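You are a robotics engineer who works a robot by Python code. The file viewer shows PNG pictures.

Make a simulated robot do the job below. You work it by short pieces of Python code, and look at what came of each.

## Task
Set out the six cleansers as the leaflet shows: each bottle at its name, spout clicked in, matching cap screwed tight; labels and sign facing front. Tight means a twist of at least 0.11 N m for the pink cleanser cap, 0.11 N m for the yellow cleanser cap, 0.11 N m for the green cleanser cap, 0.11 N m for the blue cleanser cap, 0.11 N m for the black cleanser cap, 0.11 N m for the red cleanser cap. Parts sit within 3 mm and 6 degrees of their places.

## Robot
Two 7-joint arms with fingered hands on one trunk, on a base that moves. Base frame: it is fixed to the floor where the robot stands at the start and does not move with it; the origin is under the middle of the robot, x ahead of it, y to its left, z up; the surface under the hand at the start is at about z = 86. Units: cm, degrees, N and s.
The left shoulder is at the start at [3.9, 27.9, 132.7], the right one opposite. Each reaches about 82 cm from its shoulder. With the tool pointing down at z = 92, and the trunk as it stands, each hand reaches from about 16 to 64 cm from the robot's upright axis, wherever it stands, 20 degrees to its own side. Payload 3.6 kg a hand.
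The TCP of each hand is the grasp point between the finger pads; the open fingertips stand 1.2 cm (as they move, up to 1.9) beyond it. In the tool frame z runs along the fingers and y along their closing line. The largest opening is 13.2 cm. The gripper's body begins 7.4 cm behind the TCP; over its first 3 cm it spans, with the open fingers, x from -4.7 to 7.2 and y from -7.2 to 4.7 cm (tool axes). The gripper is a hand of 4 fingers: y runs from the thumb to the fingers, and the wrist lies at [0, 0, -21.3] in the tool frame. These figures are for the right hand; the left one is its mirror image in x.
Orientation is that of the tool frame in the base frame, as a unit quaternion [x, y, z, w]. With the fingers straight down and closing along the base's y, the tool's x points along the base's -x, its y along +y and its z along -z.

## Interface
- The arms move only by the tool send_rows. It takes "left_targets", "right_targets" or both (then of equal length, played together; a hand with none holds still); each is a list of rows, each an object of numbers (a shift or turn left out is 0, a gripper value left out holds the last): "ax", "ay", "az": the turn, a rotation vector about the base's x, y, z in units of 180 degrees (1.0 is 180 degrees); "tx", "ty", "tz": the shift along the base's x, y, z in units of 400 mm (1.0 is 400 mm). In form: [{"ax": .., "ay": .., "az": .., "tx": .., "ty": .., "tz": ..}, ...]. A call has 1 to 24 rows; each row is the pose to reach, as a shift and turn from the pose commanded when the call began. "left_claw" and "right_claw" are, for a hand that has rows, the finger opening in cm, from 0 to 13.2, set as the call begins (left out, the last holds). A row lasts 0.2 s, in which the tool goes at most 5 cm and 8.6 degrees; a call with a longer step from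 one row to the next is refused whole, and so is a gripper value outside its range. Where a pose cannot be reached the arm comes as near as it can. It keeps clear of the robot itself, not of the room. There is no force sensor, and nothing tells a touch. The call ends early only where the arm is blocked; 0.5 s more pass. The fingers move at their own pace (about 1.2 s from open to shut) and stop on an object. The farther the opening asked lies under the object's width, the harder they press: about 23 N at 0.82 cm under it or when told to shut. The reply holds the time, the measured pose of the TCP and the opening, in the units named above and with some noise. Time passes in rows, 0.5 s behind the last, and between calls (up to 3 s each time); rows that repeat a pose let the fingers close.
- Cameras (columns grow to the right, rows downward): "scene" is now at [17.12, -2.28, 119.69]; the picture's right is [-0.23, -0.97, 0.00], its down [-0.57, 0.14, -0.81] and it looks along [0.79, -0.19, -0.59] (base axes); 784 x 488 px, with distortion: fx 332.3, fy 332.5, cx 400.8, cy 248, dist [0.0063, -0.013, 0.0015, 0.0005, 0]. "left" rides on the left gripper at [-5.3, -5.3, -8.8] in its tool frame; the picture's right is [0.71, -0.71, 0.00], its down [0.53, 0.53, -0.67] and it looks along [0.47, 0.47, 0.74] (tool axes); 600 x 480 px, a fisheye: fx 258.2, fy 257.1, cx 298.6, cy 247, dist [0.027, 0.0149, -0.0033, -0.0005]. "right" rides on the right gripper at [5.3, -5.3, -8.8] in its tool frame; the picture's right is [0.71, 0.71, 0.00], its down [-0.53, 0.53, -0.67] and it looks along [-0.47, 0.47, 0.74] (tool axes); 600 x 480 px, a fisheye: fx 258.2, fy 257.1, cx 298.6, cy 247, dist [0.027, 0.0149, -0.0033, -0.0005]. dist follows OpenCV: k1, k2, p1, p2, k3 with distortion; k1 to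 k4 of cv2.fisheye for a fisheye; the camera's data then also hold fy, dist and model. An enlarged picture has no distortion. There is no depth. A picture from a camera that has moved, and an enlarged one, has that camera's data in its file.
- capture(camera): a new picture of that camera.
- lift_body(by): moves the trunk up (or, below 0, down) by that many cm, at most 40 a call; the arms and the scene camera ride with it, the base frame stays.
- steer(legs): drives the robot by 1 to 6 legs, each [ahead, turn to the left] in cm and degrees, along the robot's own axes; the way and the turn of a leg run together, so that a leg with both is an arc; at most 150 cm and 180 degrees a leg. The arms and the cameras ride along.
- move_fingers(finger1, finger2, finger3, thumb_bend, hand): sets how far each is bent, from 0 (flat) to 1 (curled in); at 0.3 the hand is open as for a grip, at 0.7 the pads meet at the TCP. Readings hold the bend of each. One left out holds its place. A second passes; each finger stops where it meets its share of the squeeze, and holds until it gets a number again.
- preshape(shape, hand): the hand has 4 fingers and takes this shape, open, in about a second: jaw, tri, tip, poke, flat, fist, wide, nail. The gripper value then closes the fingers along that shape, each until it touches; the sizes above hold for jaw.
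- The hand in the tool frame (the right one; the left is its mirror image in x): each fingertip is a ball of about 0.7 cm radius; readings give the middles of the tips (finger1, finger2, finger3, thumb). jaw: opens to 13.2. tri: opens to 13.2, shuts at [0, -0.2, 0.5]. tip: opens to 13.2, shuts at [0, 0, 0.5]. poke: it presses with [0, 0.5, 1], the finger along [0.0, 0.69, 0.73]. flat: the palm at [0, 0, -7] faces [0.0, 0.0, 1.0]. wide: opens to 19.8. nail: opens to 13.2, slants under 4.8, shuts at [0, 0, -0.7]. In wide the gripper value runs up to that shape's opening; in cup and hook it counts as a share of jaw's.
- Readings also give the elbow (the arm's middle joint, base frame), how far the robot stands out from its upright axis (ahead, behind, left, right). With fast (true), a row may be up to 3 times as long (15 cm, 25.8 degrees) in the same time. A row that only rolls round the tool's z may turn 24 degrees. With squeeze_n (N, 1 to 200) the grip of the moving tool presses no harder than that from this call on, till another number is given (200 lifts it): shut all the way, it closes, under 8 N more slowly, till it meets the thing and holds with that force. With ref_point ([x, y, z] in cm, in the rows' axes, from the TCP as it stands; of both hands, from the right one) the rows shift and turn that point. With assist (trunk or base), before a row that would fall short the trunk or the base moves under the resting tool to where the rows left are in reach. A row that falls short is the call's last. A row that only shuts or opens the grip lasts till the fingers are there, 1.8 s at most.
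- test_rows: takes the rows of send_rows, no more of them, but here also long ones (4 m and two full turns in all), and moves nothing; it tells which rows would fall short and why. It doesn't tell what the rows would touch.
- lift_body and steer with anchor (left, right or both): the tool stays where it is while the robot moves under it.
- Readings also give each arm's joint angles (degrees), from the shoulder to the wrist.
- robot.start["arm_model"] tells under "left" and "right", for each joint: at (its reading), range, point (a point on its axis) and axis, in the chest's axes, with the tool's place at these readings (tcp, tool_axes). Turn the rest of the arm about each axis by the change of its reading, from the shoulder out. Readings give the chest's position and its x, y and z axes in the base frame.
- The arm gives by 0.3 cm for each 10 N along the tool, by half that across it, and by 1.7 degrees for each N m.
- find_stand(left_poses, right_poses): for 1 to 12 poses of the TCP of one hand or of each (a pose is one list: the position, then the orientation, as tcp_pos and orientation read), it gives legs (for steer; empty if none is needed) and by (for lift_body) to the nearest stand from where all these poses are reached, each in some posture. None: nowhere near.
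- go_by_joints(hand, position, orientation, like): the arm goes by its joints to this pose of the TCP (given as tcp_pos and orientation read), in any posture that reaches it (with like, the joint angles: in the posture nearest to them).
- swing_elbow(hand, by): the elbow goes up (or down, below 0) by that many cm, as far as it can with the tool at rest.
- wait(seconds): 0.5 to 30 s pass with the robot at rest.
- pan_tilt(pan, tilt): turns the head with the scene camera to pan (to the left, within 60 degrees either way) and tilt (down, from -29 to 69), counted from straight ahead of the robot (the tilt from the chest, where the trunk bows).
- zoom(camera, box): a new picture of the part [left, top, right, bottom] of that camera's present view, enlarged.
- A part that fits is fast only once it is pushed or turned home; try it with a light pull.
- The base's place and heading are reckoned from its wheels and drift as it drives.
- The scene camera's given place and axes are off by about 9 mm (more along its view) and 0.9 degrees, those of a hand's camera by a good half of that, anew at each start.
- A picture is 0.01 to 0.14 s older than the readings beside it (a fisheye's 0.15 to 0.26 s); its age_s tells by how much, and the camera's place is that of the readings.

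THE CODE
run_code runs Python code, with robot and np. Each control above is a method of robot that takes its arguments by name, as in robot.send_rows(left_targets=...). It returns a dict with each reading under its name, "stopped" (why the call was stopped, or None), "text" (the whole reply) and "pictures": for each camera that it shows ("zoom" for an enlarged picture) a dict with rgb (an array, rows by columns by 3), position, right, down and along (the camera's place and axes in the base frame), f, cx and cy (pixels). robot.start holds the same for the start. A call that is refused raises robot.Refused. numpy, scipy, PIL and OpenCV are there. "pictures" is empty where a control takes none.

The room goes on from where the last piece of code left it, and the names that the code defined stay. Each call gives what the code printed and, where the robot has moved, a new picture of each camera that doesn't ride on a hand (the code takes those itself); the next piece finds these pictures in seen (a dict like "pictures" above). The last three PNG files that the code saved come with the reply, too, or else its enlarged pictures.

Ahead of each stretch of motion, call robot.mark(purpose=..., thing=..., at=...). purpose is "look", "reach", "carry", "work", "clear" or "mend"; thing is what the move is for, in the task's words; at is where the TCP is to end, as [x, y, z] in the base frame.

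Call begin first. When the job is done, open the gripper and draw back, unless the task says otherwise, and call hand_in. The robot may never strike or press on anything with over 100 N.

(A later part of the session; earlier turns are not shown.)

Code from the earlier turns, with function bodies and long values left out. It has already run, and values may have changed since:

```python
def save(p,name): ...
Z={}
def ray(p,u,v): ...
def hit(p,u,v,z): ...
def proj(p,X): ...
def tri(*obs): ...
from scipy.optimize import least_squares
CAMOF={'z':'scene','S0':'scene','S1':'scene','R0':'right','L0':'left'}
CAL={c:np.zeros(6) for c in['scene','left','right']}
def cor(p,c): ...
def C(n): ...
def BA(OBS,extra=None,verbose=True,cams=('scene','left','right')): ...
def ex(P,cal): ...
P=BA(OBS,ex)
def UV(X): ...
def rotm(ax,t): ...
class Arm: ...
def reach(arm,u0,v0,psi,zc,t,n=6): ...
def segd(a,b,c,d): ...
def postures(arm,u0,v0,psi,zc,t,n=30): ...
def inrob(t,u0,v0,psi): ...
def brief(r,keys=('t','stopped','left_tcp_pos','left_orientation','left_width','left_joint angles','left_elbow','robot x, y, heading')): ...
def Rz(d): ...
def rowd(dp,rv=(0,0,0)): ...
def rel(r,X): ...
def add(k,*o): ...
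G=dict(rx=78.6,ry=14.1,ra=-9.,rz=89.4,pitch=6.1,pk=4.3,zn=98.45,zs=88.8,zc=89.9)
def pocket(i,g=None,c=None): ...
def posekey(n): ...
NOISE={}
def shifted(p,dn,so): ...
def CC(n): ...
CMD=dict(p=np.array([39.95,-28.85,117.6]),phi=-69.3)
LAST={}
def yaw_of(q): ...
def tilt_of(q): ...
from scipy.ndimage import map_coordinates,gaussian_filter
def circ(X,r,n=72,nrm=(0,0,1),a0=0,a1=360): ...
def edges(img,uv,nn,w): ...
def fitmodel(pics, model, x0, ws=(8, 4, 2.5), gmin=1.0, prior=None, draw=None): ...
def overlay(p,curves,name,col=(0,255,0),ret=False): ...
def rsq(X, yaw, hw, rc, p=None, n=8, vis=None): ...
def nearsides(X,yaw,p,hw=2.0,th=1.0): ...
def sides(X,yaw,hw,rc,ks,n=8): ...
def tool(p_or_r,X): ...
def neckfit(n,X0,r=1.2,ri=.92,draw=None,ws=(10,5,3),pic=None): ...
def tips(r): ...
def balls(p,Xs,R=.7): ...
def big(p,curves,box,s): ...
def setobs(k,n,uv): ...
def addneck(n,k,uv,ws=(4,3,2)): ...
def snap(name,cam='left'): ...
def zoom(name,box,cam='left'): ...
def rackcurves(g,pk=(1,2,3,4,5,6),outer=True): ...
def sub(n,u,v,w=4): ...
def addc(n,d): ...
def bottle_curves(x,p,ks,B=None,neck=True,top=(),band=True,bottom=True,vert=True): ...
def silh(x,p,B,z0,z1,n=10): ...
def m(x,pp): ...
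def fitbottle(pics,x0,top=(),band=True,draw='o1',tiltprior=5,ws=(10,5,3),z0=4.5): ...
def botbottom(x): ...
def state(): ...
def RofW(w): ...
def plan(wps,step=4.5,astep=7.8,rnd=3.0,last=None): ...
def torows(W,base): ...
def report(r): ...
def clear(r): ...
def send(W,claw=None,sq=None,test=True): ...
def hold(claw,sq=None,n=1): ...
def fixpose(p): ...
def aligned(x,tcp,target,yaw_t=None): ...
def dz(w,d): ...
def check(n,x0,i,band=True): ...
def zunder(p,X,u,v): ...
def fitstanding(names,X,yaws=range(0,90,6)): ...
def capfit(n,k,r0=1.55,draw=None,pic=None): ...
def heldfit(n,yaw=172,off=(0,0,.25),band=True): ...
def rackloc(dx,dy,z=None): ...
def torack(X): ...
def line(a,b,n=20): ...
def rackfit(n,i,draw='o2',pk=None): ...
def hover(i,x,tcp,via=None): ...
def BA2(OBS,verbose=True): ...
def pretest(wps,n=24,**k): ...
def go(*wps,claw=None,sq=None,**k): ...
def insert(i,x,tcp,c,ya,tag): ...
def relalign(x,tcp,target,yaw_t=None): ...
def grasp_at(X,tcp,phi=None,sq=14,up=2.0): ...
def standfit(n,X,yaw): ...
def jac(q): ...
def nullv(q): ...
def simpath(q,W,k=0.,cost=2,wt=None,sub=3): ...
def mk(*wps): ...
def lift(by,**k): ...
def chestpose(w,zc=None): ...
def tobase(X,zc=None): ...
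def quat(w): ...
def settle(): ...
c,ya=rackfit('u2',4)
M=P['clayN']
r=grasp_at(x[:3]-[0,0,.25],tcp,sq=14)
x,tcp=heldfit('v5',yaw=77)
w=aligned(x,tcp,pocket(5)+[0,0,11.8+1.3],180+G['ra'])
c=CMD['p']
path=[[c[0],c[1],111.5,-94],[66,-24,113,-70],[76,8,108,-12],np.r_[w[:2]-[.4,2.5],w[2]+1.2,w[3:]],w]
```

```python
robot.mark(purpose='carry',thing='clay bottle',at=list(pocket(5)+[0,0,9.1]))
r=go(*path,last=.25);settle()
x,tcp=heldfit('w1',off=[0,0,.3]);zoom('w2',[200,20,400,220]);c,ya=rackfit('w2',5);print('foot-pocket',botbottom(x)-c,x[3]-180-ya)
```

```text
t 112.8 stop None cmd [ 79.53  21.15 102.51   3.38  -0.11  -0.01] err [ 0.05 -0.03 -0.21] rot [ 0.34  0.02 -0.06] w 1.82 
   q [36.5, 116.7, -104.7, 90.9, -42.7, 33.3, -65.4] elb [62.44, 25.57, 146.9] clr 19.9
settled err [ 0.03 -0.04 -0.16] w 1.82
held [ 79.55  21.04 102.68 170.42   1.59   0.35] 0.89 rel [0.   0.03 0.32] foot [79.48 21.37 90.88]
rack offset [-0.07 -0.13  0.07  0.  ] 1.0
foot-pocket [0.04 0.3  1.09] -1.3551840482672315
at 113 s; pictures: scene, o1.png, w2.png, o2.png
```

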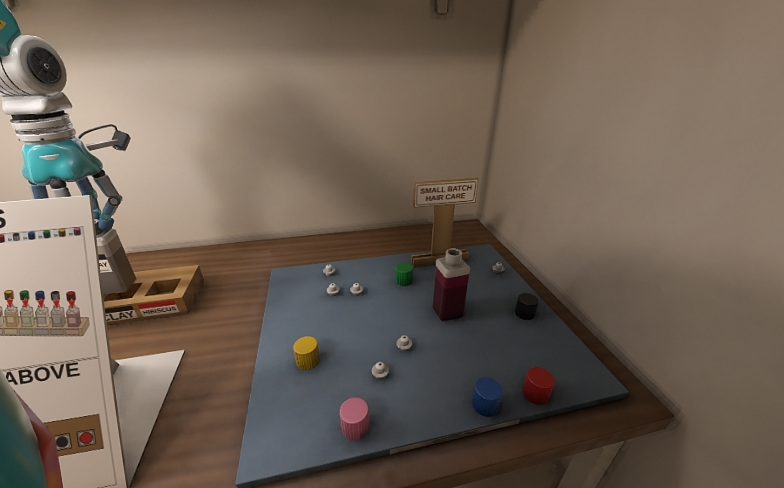

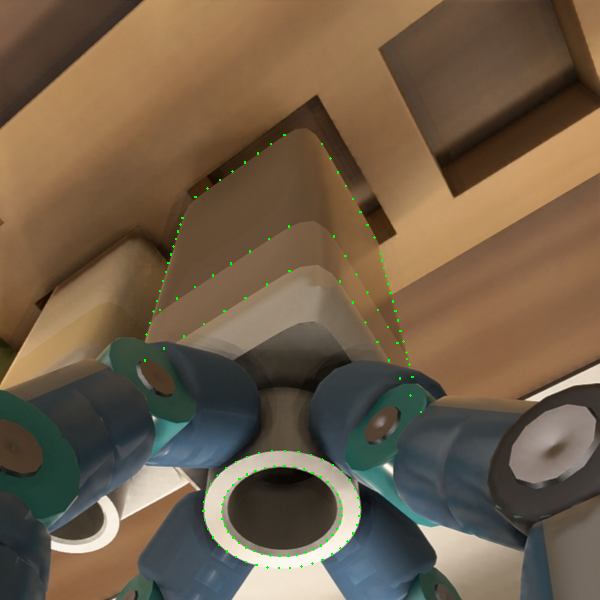

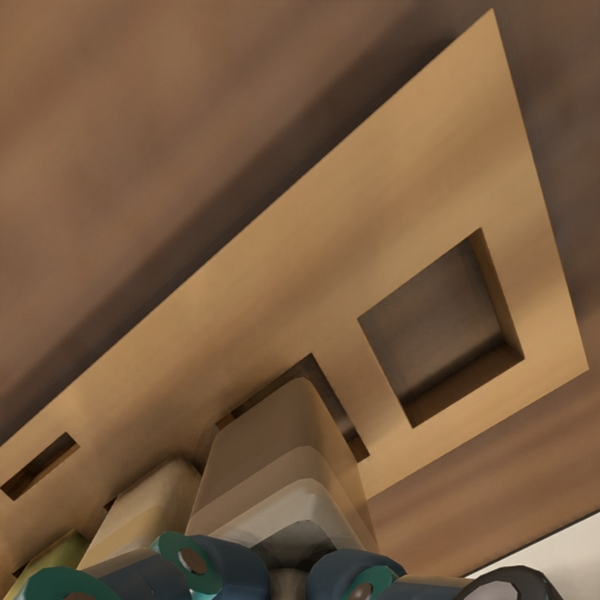

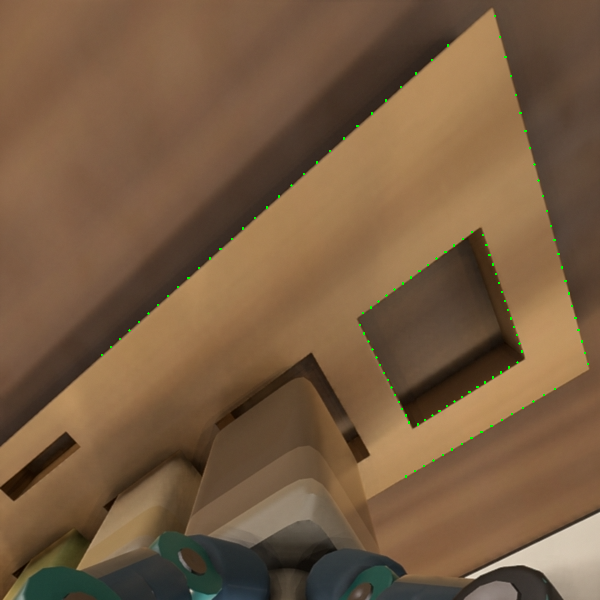

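```python
addc('w2',dict(p6BL=(357,318),p6BR=(482,227),p6FL=(413,428),p6FR=(524,358),rackTBR=(493,8),rackTFR=(589,370),slotBR=(66,431),slotFR=(80,446)))
assert insert(5,x,tcp,c,ya,'w3')
c=CMD['p'];M=P['hibN']
path=[[c[0],c[1],104.5,CMD['phi']],[74,6,105.5,-30],[M[0]+.5,M[1]+4,105,-112],[M[0],M[1],103.3,-120]]
print(pretest(path),pretest(path+[[M[0],M[1],98.6,-120]]))
```

```text
t 114.8 stop None cmd [ 79.43  21.09 100.5    4.74  -1.69  -0.4 ] err [-0.03  0.01 -0.01] rot [-0.02  0.21 -0.15] w 1.82 
   q [36.3, 114.0, -107.8, 89.4, -35.5, 29.6, -70.6] elb [63.07, 25.08, 145.58] clr 18.6
neck [ 79.47  21.05 100.8 ] over rack 11.01 slip 0.03 off [ 0.03 -0.01]
t 115.9 stop None cmd [79.41 21.1  98.72  4.74 -1.69 -0.4 ] err [0.02 0.05 0.03] rot [-0.02  0.1  -0.04] w 1.82 
   q [35.4, 111.2, -108.9, 87.8, -32.7, 27.6, -72.6] elb [63.54, 24.22, 144.38] clr 17.7
t 117.0 stop None cmd [79.41 21.1  98.72  4.74 -1.69 -0.4 ] err [0.04 0.01 0.01] rot [-0.02  0.1  -0.04] w 4.07 
   q [35.5, 111.2, -108.8, 87.8, -32.7, 27.6, -72.6] elb [63.7, 24.14, 144.29] clr 17.7
placed neck [79.43 21.15 99.05] 0.89 [-0.01  0.09  9.25]
('every row is in reach', 19) ('every row is in reach', 20)
at 117 s; pictures: scene, w3a.png, w3b.png, o1.png
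```

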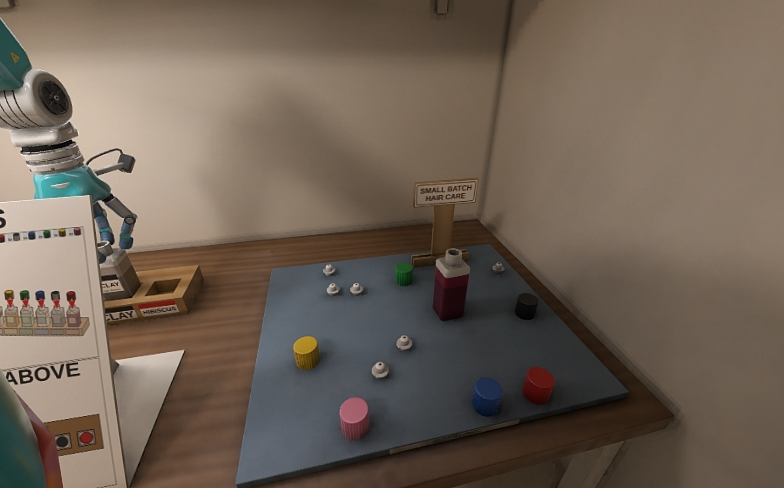

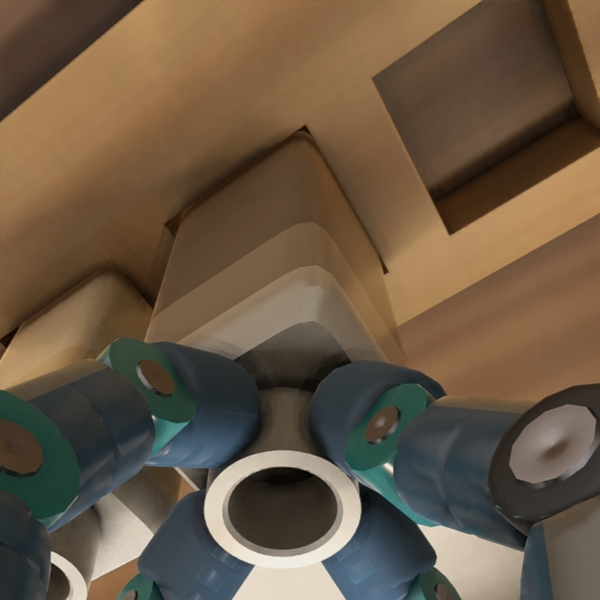

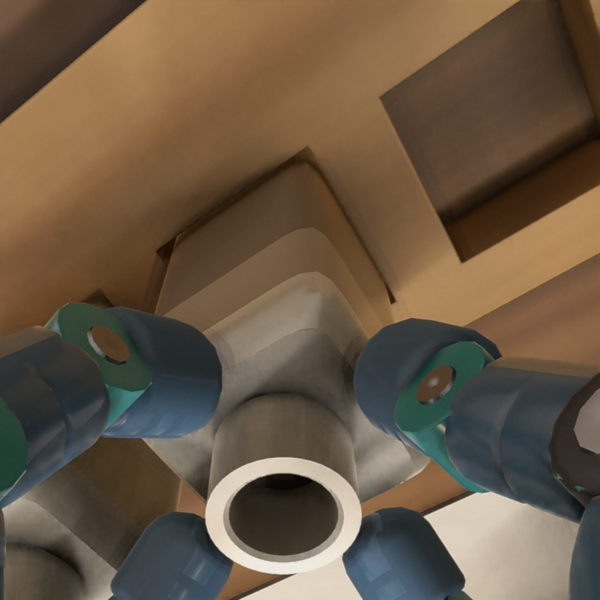

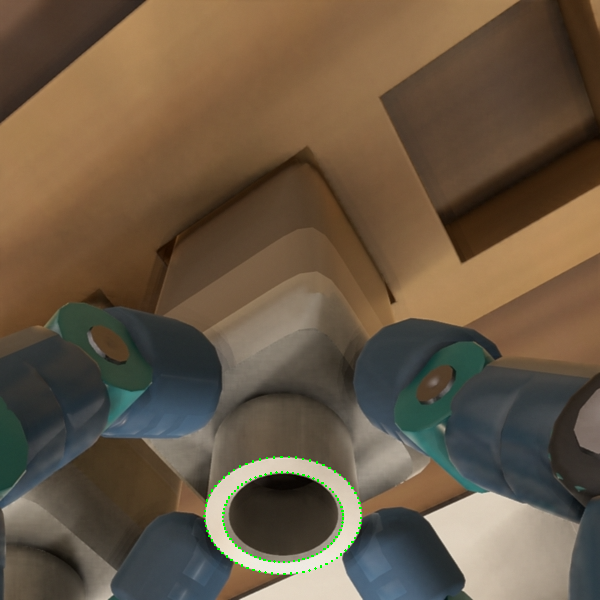

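```python
robot.mark(purpose='reach',thing='hibiscus bottle',at=[58,-29.4,98.7])
path=[[c[0],c[1],104.5,CMD['phi']],[74,6,105.5,-30],[M[0]+.5,M[1]+4,105,-118],[M[0],M[1],103.3,-126]]
r=go(*path,claw=4.6);settle()
x,tcp=standfit('x1',M,-3.4);print(pretest([[*x[:2],98.7,-126]]));snap('L14')
```

```text
t 121.6 stop None cmd [  57.92  -29.38  103.3  -126.      0.      0.  ] err [-0.18 -0.14  0.16] rot [-0.2  -0.1  -0.15] w 4.49 
   q [66.3, 58.0, -78.8, 82.1, -93.5, 72.0, -109.1] elb [62.78, -2.12, 133.84] clr 25.6
settled err [-0.17 -0.12  0.15] w 4.49
stand [ 57.91 -29.27  98.99  -3.3   -0.    -0.  ] 0.68 tcp [ 57.91 -29.53 103.37] d [ 0.01  0.26 -4.38]
('every row is in reach', 3)
at 122 s; pictures: scene, x1.png, o1.png, L14.png
```

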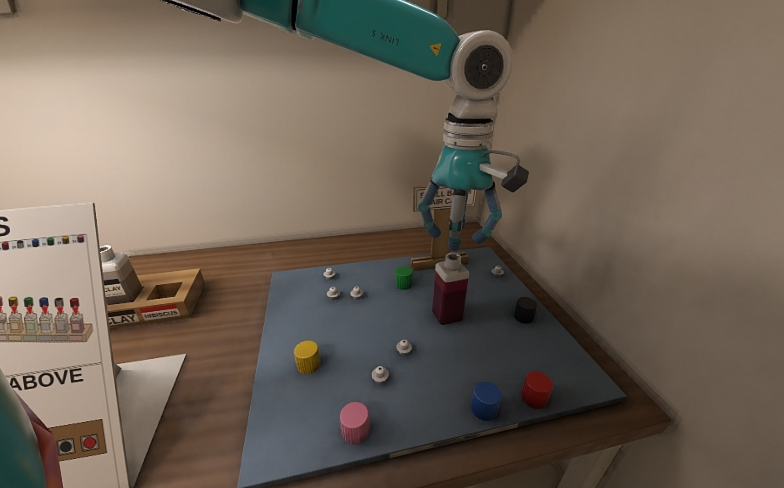

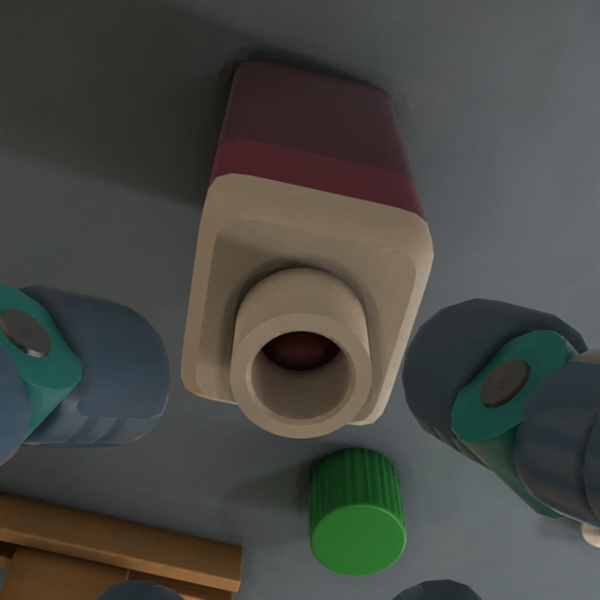

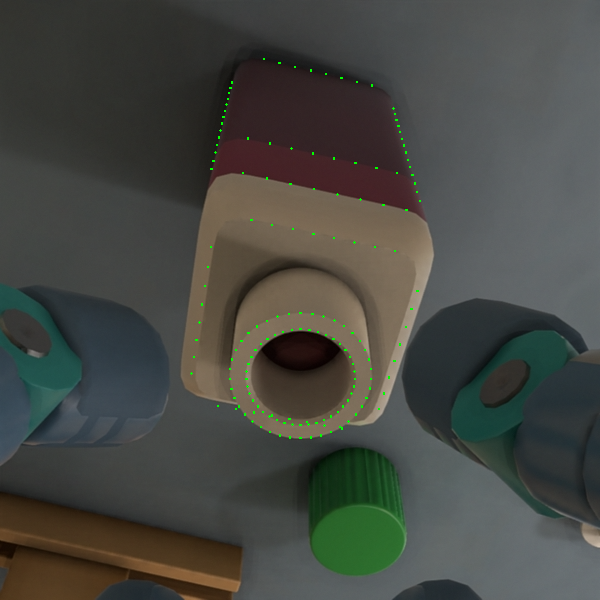

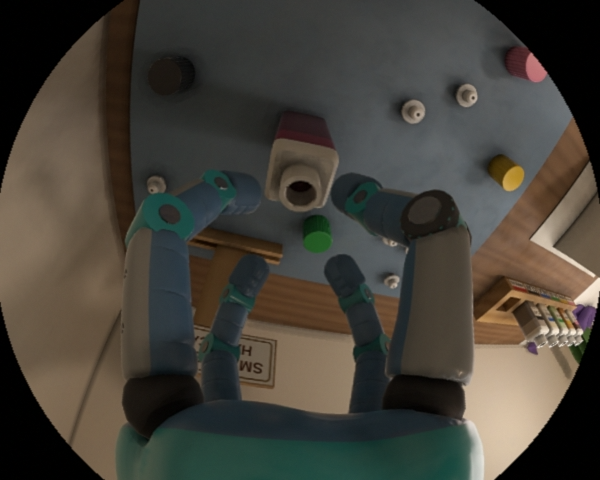

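```python
print(LAST['r']['chest position'])
zoom('x2',[490,260,600,370])
r=grasp_at(x[:3]-[0,0,.25],tcp,phi=-127,sq=14);assert 1.6<r['left_width']<2.6
x,tcp=heldfit('x3',yaw=-3.3)
w=aligned(x,tcp,pocket(6)+[0,0,11.8+1.3],180+G['ra']);print(w)
if w[3]<-150: w[3]+=360
c=CMD['p'];path=[[c[0],c[1],104.5,-122],[74,2,105.5,15],np.r_[w[:2]-[.4,2.5],w[2]+1.2,w[3:]],w]
t=pretest(path+[dz(w,-4)]);print(t);assert t[0].startswith('every')
robot.mark(purpose='carry',thing='hibiscus bottle',at=list(pocket(6)+[0,0,9.1]))
r=go(*path,last=.25);settle()
x,tcp=heldfit('y1',off=[0,0,.3]);zoom('y2',[200,20,400,220]);zoom('y3',[90,170,250,330],'scene')
```

```text
[8.15, 6.23, 136.33]
t 123.5 stop None cmd [  57.92  -29.2    98.71 -127.      0.      0.  ] err [-0.06 -0.04 -0.17] rot [0.05 0.15 0.23] w 4.49 
   q [62.6, 54.4, -80.1, 77.4, -95.8, 67.7, -111.3] elb [62.09, -2.69, 131.28] clr 23.8
t 125.1 stop None cmd [  57.92  -29.2    98.71 -127.      0.      0.  ] err [-0.03 -0.02 -0.16] rot [0.05 0.15 0.23] w 1.8 
   q [62.6, 54.4, -80.2, 77.4, -95.7, 67.7, -111.3] elb [62.09, -2.69, 131.28] clr 23.8
[[-1.55, -0.03, 0.46], [0.0, 1.53, 0.53], [1.63, 0.02, 0.5], [-0.01, -1.51, 0.51]]
held [ 57.97 -29.22  98.95  -2.37  -0.    -0.18] 0.91 rel [-0.05  0.1   0.39] foot [ 58.01 -29.22  87.15]
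[ 78.58  15.15 102.44  47.14  -0.02  -0.18]
('every row is in reach', 26)
t 130.3 stop None cmd [ 78.58  15.15 102.44  47.14  -0.02  -0.18] err [-0.04  0.13  0.08] rot [-0.1  -0.12 -0.12] w 1.85 
   q [30.1, 114.3, -91.0, 95.3, -55.7, 34.0, -4.1] elb [63.2, 24.48, 146.43] clr 19.8
settled err [-0.05  0.12  0.12] w 1.85
held [ 78.35  15.06 102.68 175.92  -0.43  -2.05] 0.53 rel [-0.23 -0.05  0.13] foot [78.77 14.98 90.89]
at 131 s; pictures: scene, o1.png, y2.png, y3.png
```

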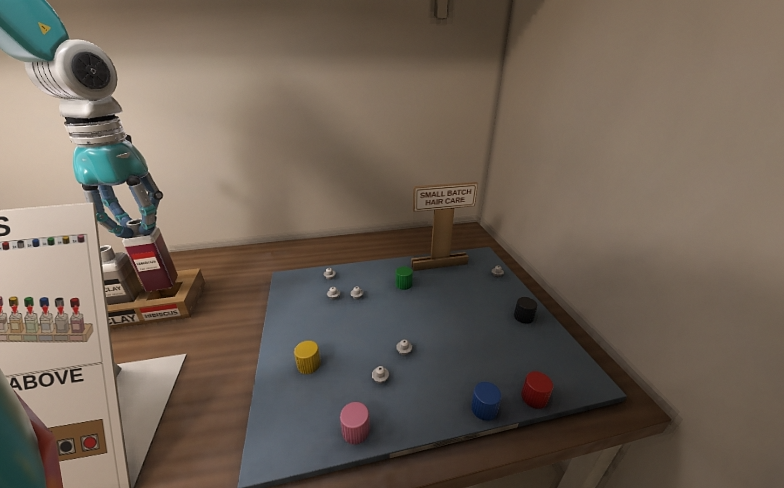

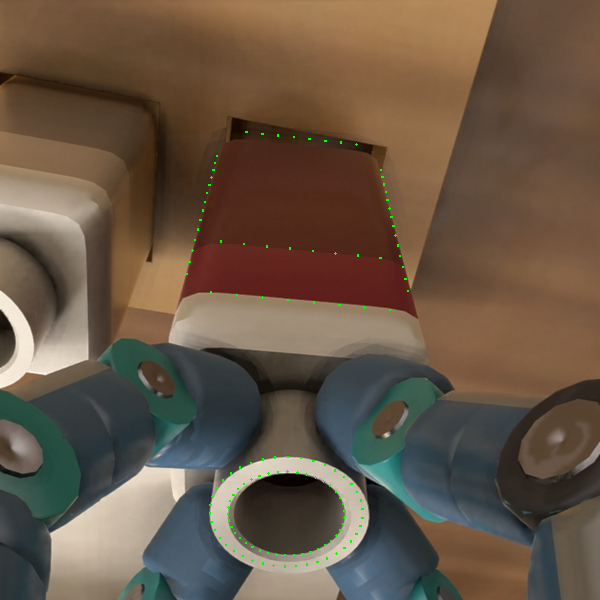

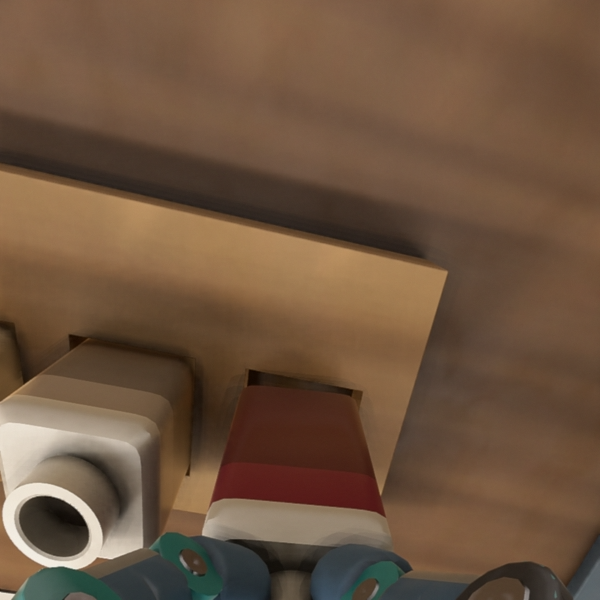

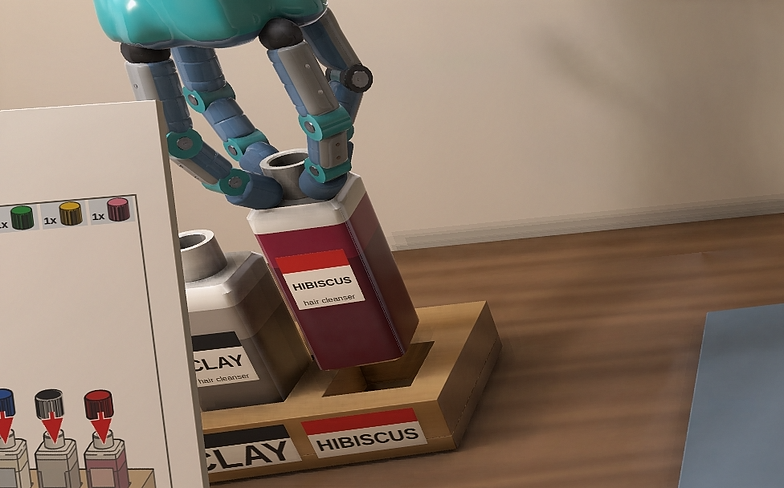

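```python
def register(n,d,sp=.2,sr=.2):
    pts=[(P[k] if k in P and not(k[0]=='p' and k[1].isdigit()) else pocket(int(k[1]),c=k[2:]),sub(n,*uv)) for k,uv in d.items()]
    def f(x): p=cor(shifted(Z[n],x,np.zeros(3)),CAL[CAMOF[n]]);return np.r_[np.concatenate([proj(p,X)-uv for X,uv in pts]),x[:3]/sp,x[3:]/sr]
    s=least_squares(f,np.zeros(6),loss='soft_l1');NOISE[posekey(n)]=s.x;print(n,s.x,np.abs(s.fun[:-6]).max().round(1));return s.x
o=register('y2',dict(rackTBR=(448,269),p6BL=(247,369),p6BR=(363,390),p5BL=(69,334)))
register('y3',dict(rackTBR=(486,301),rackTFR=(444,396),p6BR=(434,342),p6FR=(411,387),p6FL=(323,398)))
p=CC('y1');q=CC('y3');tcp=Z['y1']['tcp']+o[:3]
xn=neckfit('y1',hit(p,290,514,102.85),pic=p)[0];print(xn)
x,i=fitbottle([p,q],np.r_[xn,175,0,.5],ws=(6,4,2.5));print(x,i,'foot-pocket',botbottom(x)-pocket(6),x[:3]-tcp)
```

```text
y2 [ 0.07  0.11 -0.06  0.01 -0.03  0.05] 2.6
y3 [-0.01  0.03 -0.03  0.01  0.   -0.07] 6.5
[ 78.68  15.13 102.97]
[ 78.68  15.13 102.98 176.03  -0.08  -0.4 ] 0.81 foot-pocket [0.15 0.06 1.45] [ 0.03 -0.09  0.49]
at 131 s; pictures: o1.png, o2.png
```

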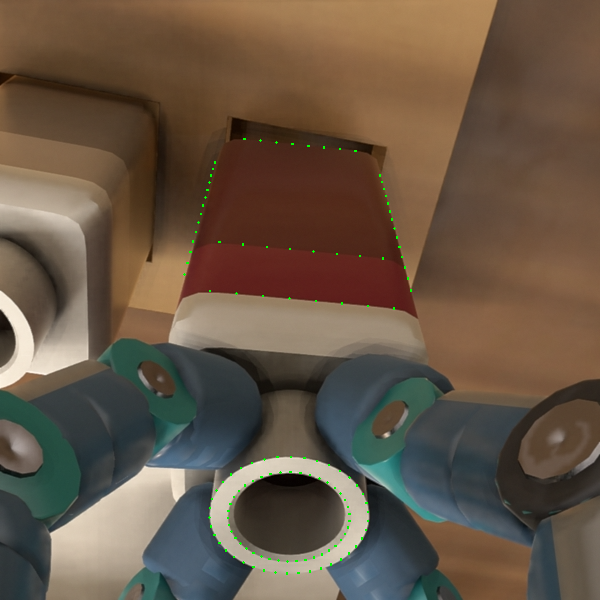

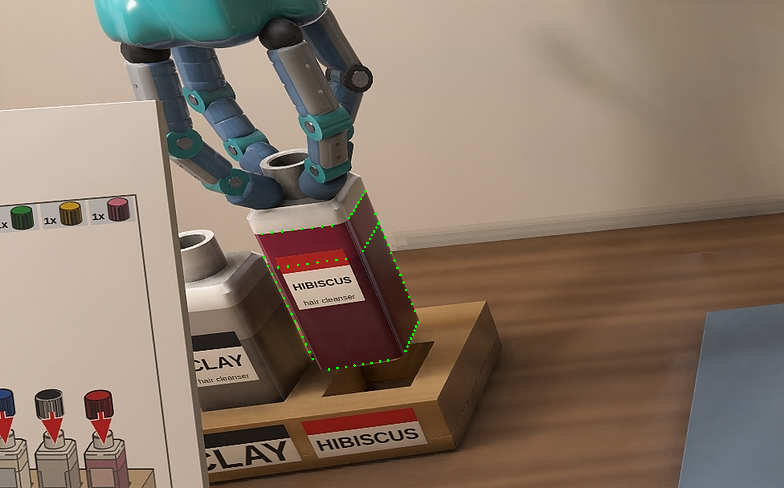

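```python
x2=x.copy();x2[:3]-=o[:3]
assert insert(6,x2,tcp-o[:3],pocket(6)-o[:3],G['ra'],'y4')
zoom('y5',[90,190,250,330],'scene');zoom('y6',[300,250,420,310],'scene')
```

```text
t 132.1 stop None cmd [ 78.51  15.06 100.2   42.88   0.07   0.21] err [-0.   -0.07  0.05] rot [0.06 0.08 0.04] w 1.85 
   q [29.3, 110.6, -91.5, 92.8, -55.5, 32.9, -8.2] elb [63.98, 23.92, 144.94] clr 18.7
neck [ 78.63  14.83 100.8 ] over rack 11.0 slip 0.03 off [ 0.09 -0.12]
t 133.0 stop None cmd [78.47 15.12 98.41 42.88  0.07  0.21] err [ 0.03 -0.05  0.17] rot [0.06 0.08 0.04] w 1.85 
   q [28.1, 108.2, -92.1, 91.3, -55.2, 30.9, -8.5] elb [64.02, 23.41, 143.6] clr 17.8
t 134.2 stop None cmd [78.47 15.12 98.41 42.88  0.07  0.21] err [ 0.   -0.09  0.16] rot [0.06 0.08 0.04] w 4.13 
   q [28.1, 108.1, -92.1, 91.4, -55.3, 30.9, -8.4] elb [64.02, 23.41, 143.6] clr 17.8
placed neck [78.51 14.9  98.98] 0.87 [-0.03 -0.05  9.19]
at 134 s; pictures: scene, o1.png, y5.png, y6.png
```

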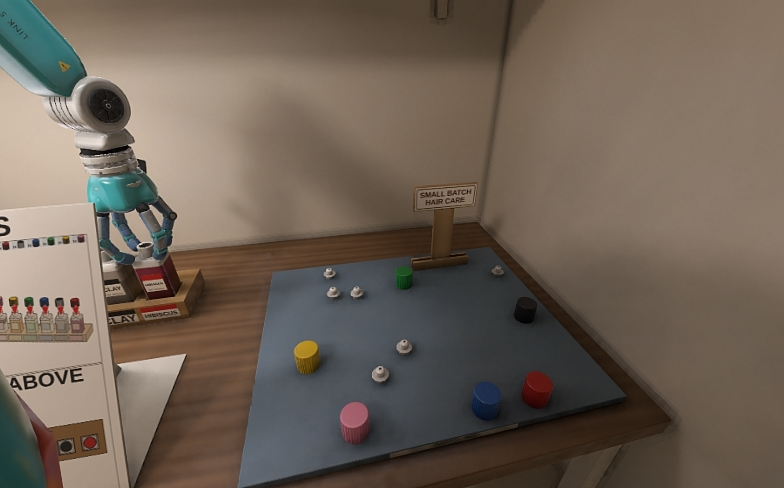

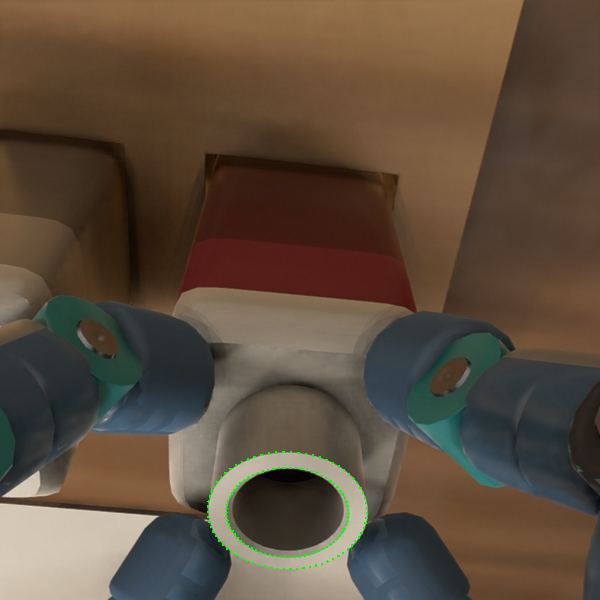

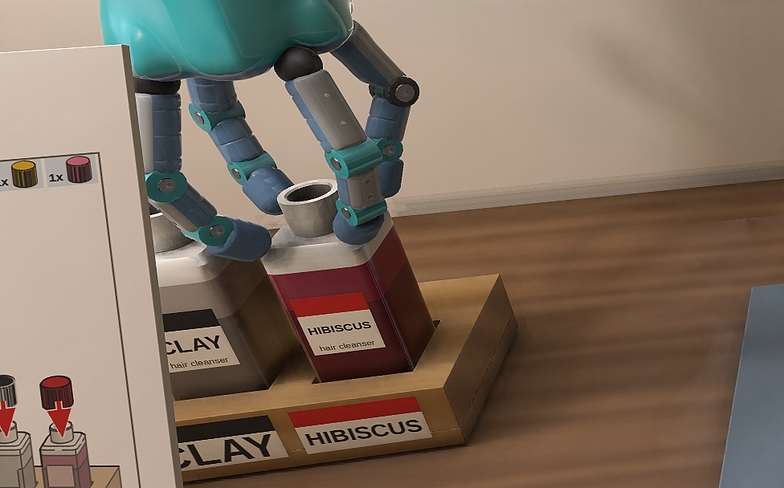

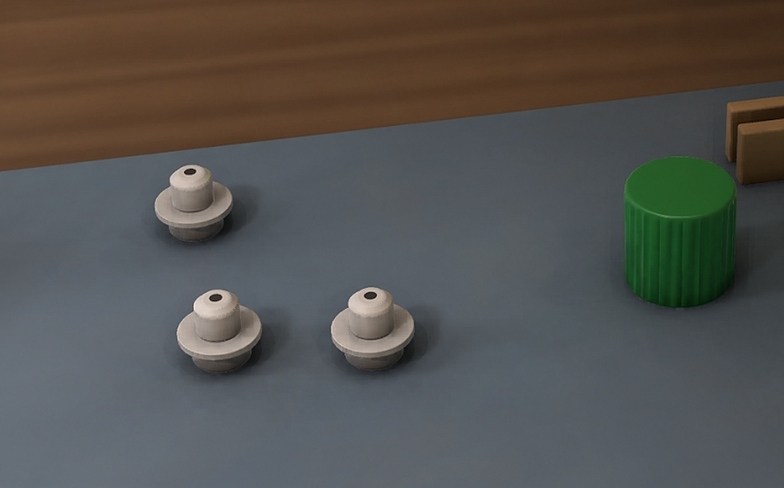

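```python
p=CC('y6');o=np.array(p['position']);X=hit(p,216,298,G['zs']);print(X,P['sp3'])
d=X-o;fw=np.r_[d[:2],0]/np.linalg.norm(d[:2]);sc=np.linalg.norm(d)/p['f']
def zat(u,v,rad): # point on the near (-) or far (+) side
    oo,dd=ray(p,u,v);t=((X+fw*rad-oo)@fw)/(dd@fw);return round((oo+dd*t)[2]-X[2],2)
print('flange r',(262-177)/2*sc,'nozzle r',(240-194)/2*sc,'plug r',(251-192)/2*sc)
print('flange top near',zat(220,355,-1.2),'flange low near',zat(220,360,-1.2),'nozzle base',zat(218,342,-.65),'plug bottom',zat(222,373,-.8),'nozzle shoulder',zat(217,319,-.65))
big(p,[],(160,270,280,390),6).save('o1.png')
p=C('v3');Xs=hit(p,297,338,G['zs']);print(Xs,P['sp5'])
x,i=fitmodel([p],lambda x,p:[circ([x[0],x[1],G['zs']],.17,16),circ([x[0],x[1],x[2]],x[3])],[Xs[0],Xs[1],G['zs']-1.2,1.2],ws=(15,8,4),draw='o2');print(x,i,G['zs'])
```

```text
[ 69.54 -12.34  89.23] [ 69.64 -12.33  89.23]
flange r 1.2015955557874798 nozzle r 0.6502752419555773 plug r 0.8340486798995448
flange top near -1.04 flange low near -1.21 nozzle base -1.01 plug bottom -1.98 nozzle shoulder -0.23
[ 64.8  -44.37  89.23] [ 64.85 -44.5   89.23]
[ 64.8  -44.38  88.07   1.17] 0.83 89.2279708967264
at 134 s; pictures: o1.png, o2.png
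```

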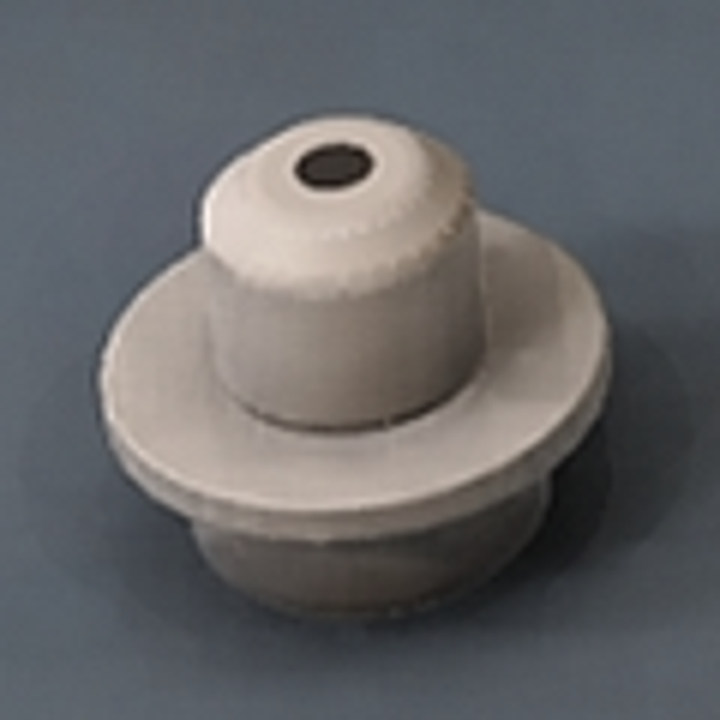

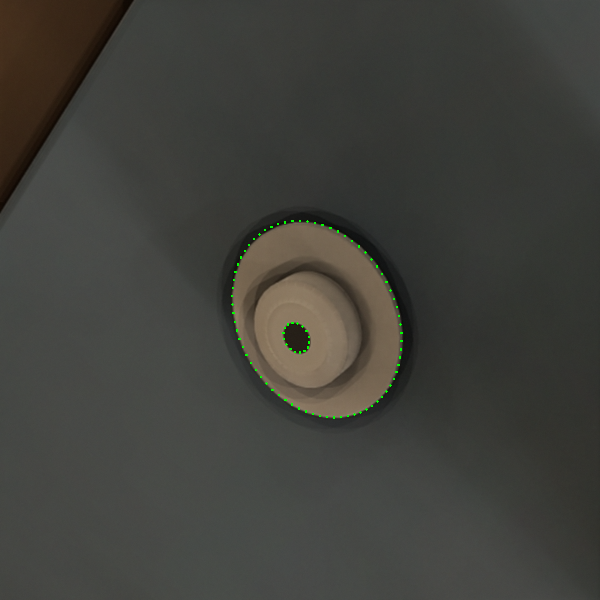

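```python
SP=dict(rf=1.18,df=1.08,rh=.17)
def spoutfit(n,X,draw='o1',free=False):
    p=C(n);best=None
    def m(x,pp): return [circ(x[:3],SP['rh'],16),circ(x[:3]-[0,0,SP['df']],SP['rf'],60)]
    # seed from the dark hole
    uv=proj(p,X);g=gaussian_filter(np.asarray(p['rgb']).astype(float).mean(2),1)
    rp=p['f']*SP['rh']/np.linalg.norm(np.array(X)-p['position']);lo=gaussian_filter(g,rp*.6)/(gaussian_filter(g,rp*1.6)+1)
    yy,xx=np.mgrid[:g.shape[0],:g.shape[1]];lo[np.hypot(xx-uv[0],yy-uv[1])>rp*4]=9;v,u=np.unravel_index(lo.argmin(),g.shape)
    X0=hit(p,u,v,X[2]);x,i=fitmodel([p],m,X0,ws=(10,5,3),draw=draw,prior=[9,9,.05]);print('spout',x,i,'d',x-p['tcp']);return x,p['tcp']
robot.mark(purpose='reach',thing='spout',at=[76.1,-12.8,89.4])
c=CMD['p'];M=P['sp4']
path=[[c[0],c[1],103.5,CMD['phi']-5],[77,0,102.5,-15],[M[0],M[1]+1.5,96,-40],[M[0],M[1],92.5,-45]]
print(pretest(path),pretest(path+[[M[0],M[1],89.2,-45]]))
r=go(*path,claw=3.2);settle()
zoom('A1',[250,135,350,235]);x,tcp=spoutfit('A1',M);print(pretest([[*x[:2],89.2,-45]]))
```

```text
('every row is in reach', 14) ('every row is in reach', 15)
t 137.4 stop None cmd [ 76.02 -12.9   92.5  -45.     0.     0.  ] err [-0.01 -0.21 -0.01] rot [0.24 0.27 0.18] w 3.15 
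   q [47.9, 71.3, -83.6, 66.3, -81.1, 52.4, -63.7] elb [65.73, 7.63, 130.99] clr 18.3
settled err [ 0.02 -0.17  0.01] w 3.15
spout [ 76.01 -12.61  88.85] 0.76 d [-0.13  0.44 -3.57]
('every row is in reach', 2)
at 138 s; pictures: scene, A1.png, o1.png
```

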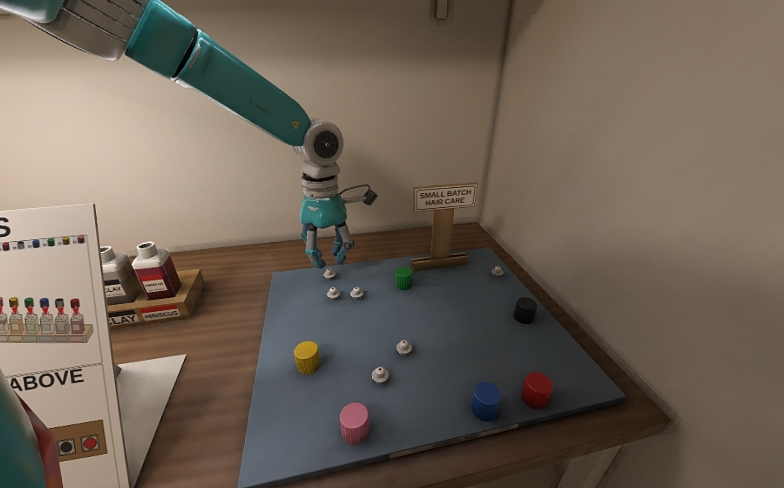

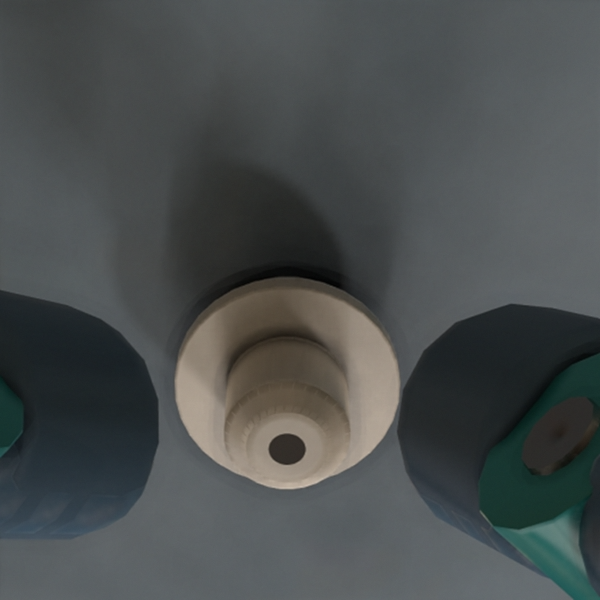

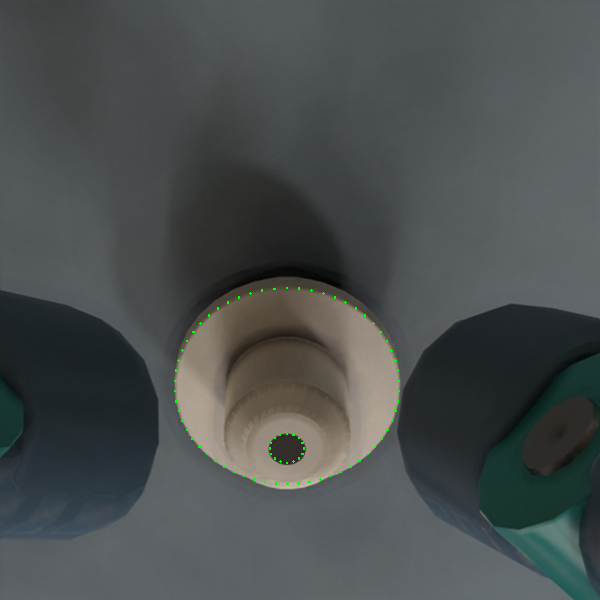

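```python
p=C('A1');zs=G['zs']
def m(x,pp):
    X=np.array([x[0],x[1],zs]);b=np.degrees(np.arctan2(*(pp['position']-X)[1::-1]))
    return [circ(X,x[2],16),circ(X-[0,0,x[3]],x[4],50,a0=b-130,a1=b+130),circ(X-[0,0,x[5]],x[4],20,a0=b-60,a1=b+60),circ(X-[0,0,x[3]],x[6],14,a0=b-60,a1=b+60)]
x,i=fitmodel([p],m,[76.03,-12.8,.165,1.04,1.15,1.21,.63],ws=(5,3),draw='o1');print(x.round(3),i,x[:2]-p['tcp'][:2],p['tcp'])
```

```text
[ 76.01 -12.86   0.18   1.05   1.14   1.05   0.57] 0.99 [-0.13  0.2 ] [ 76.14 -13.05  92.42]
at 138 s; pictures: o1.png
```

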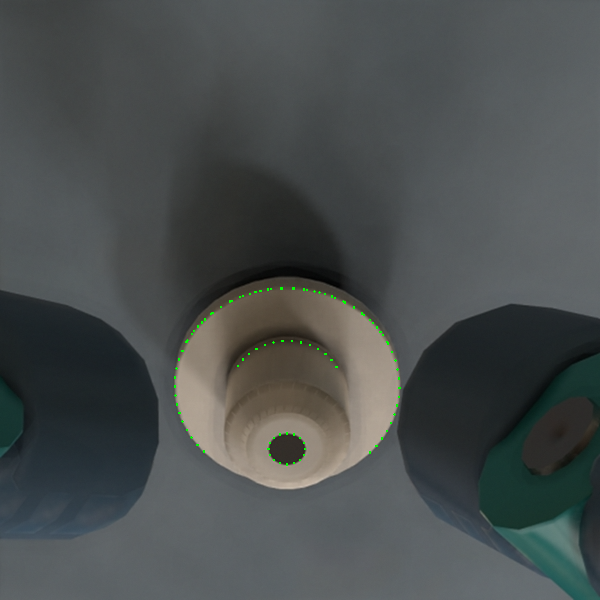

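```python
SP=dict(rf=1.145,df=1.05,rh=.177)
r=grasp_at(np.array([x[0],x[1],G['zs']+.15]),p['tcp'],sq=8,up=1.5);settle()
zoom('A2',[255,180,345,270]);zoom('A3',[300,235,365,295],'scene')
```

```text
t 138.8 stop None cmd [ 75.95 -12.78  89.42 -45.     0.     0.  ] err [ 0.06 -0.02  0.18] rot [0.19 0.17 0.33] w 3.15 
   q [45.5, 67.5, -83.5, 61.5, -80.8, 50.2, -65.5] elb [65.44, 6.96, 129.07] clr 16.8
t 140.5 stop None cmd [ 75.95 -12.78  89.42 -45.     0.     0.  ] err [ 0.08 -0.04  0.16] rot [0.19 0.17 0.33] w 0.72 
   q [45.5, 67.4, -83.5, 61.4, -80.8, 50.2, -65.6] elb [65.23, 6.84, 129.0] clr 16.7
[[-1.03, -0.01, 0.55], [0.01, 1.07, 0.48], [1.26, -0.04, 0.46], [-0.04, -0.99, 0.54]]
settled err [ 0.08 -0.04  0.16] w 0.73
at 141 s; pictures: scene, A2.png, A3.png
```

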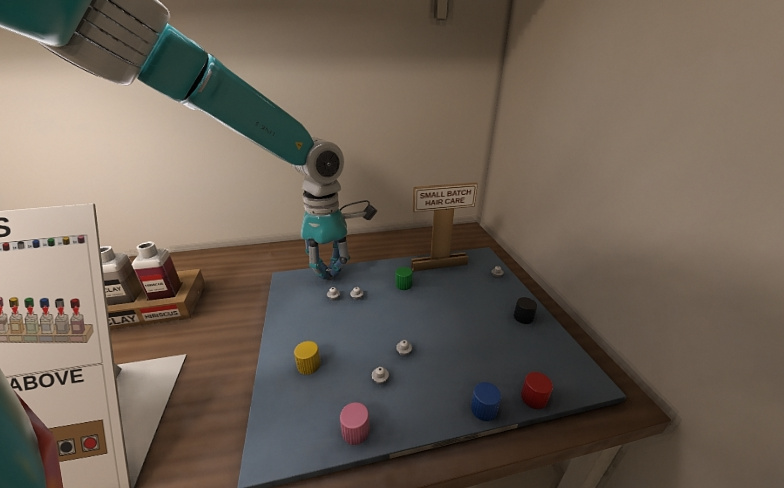

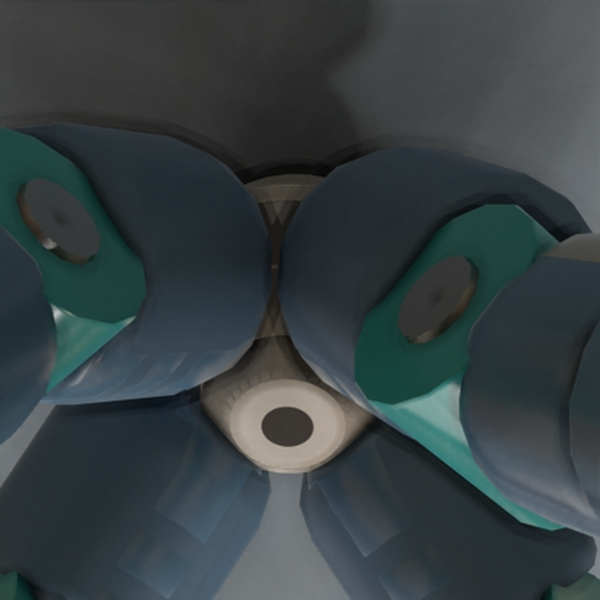

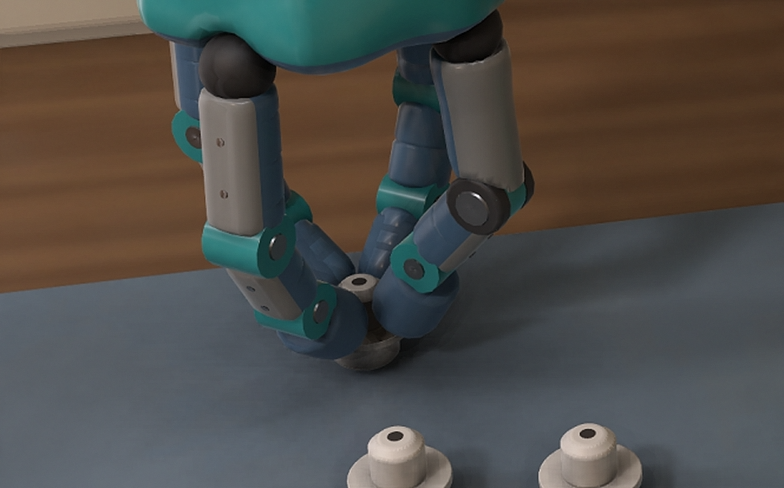

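```python
robot.mark(purpose='carry',thing='spout',at=[78.55,15.0,100.4])
c=CMD['p'];N=pocket(6)
r=go([c[0],c[1],96,-45],[77.5,3,105.5,-25],[N[0],N[1],105.3,-15],last=.25);settle()
zoom('A4',[245,120,355,270]);zoom('A5',[110,180,190,270],'scene');zoom('A6',[265,190,335,260])
```

```text
t 144.1 stop None cmd [ 78.61  15.05 105.3  -15.     0.     0.  ] err [-0.08 -0.04 -0.07] rot [-0.1   0.13 -0.06] w 0.75 
   q [34.0, 117.7, -91.7, 96.9, -56.0, 38.0, -66.0] elb [62.43, 25.12, 148.61] clr 21.6
settled err [-0.07 -0.06 -0.08] w 0.75
at 145 s; pictures: scene, A4.png, A5.png, A6.png
```

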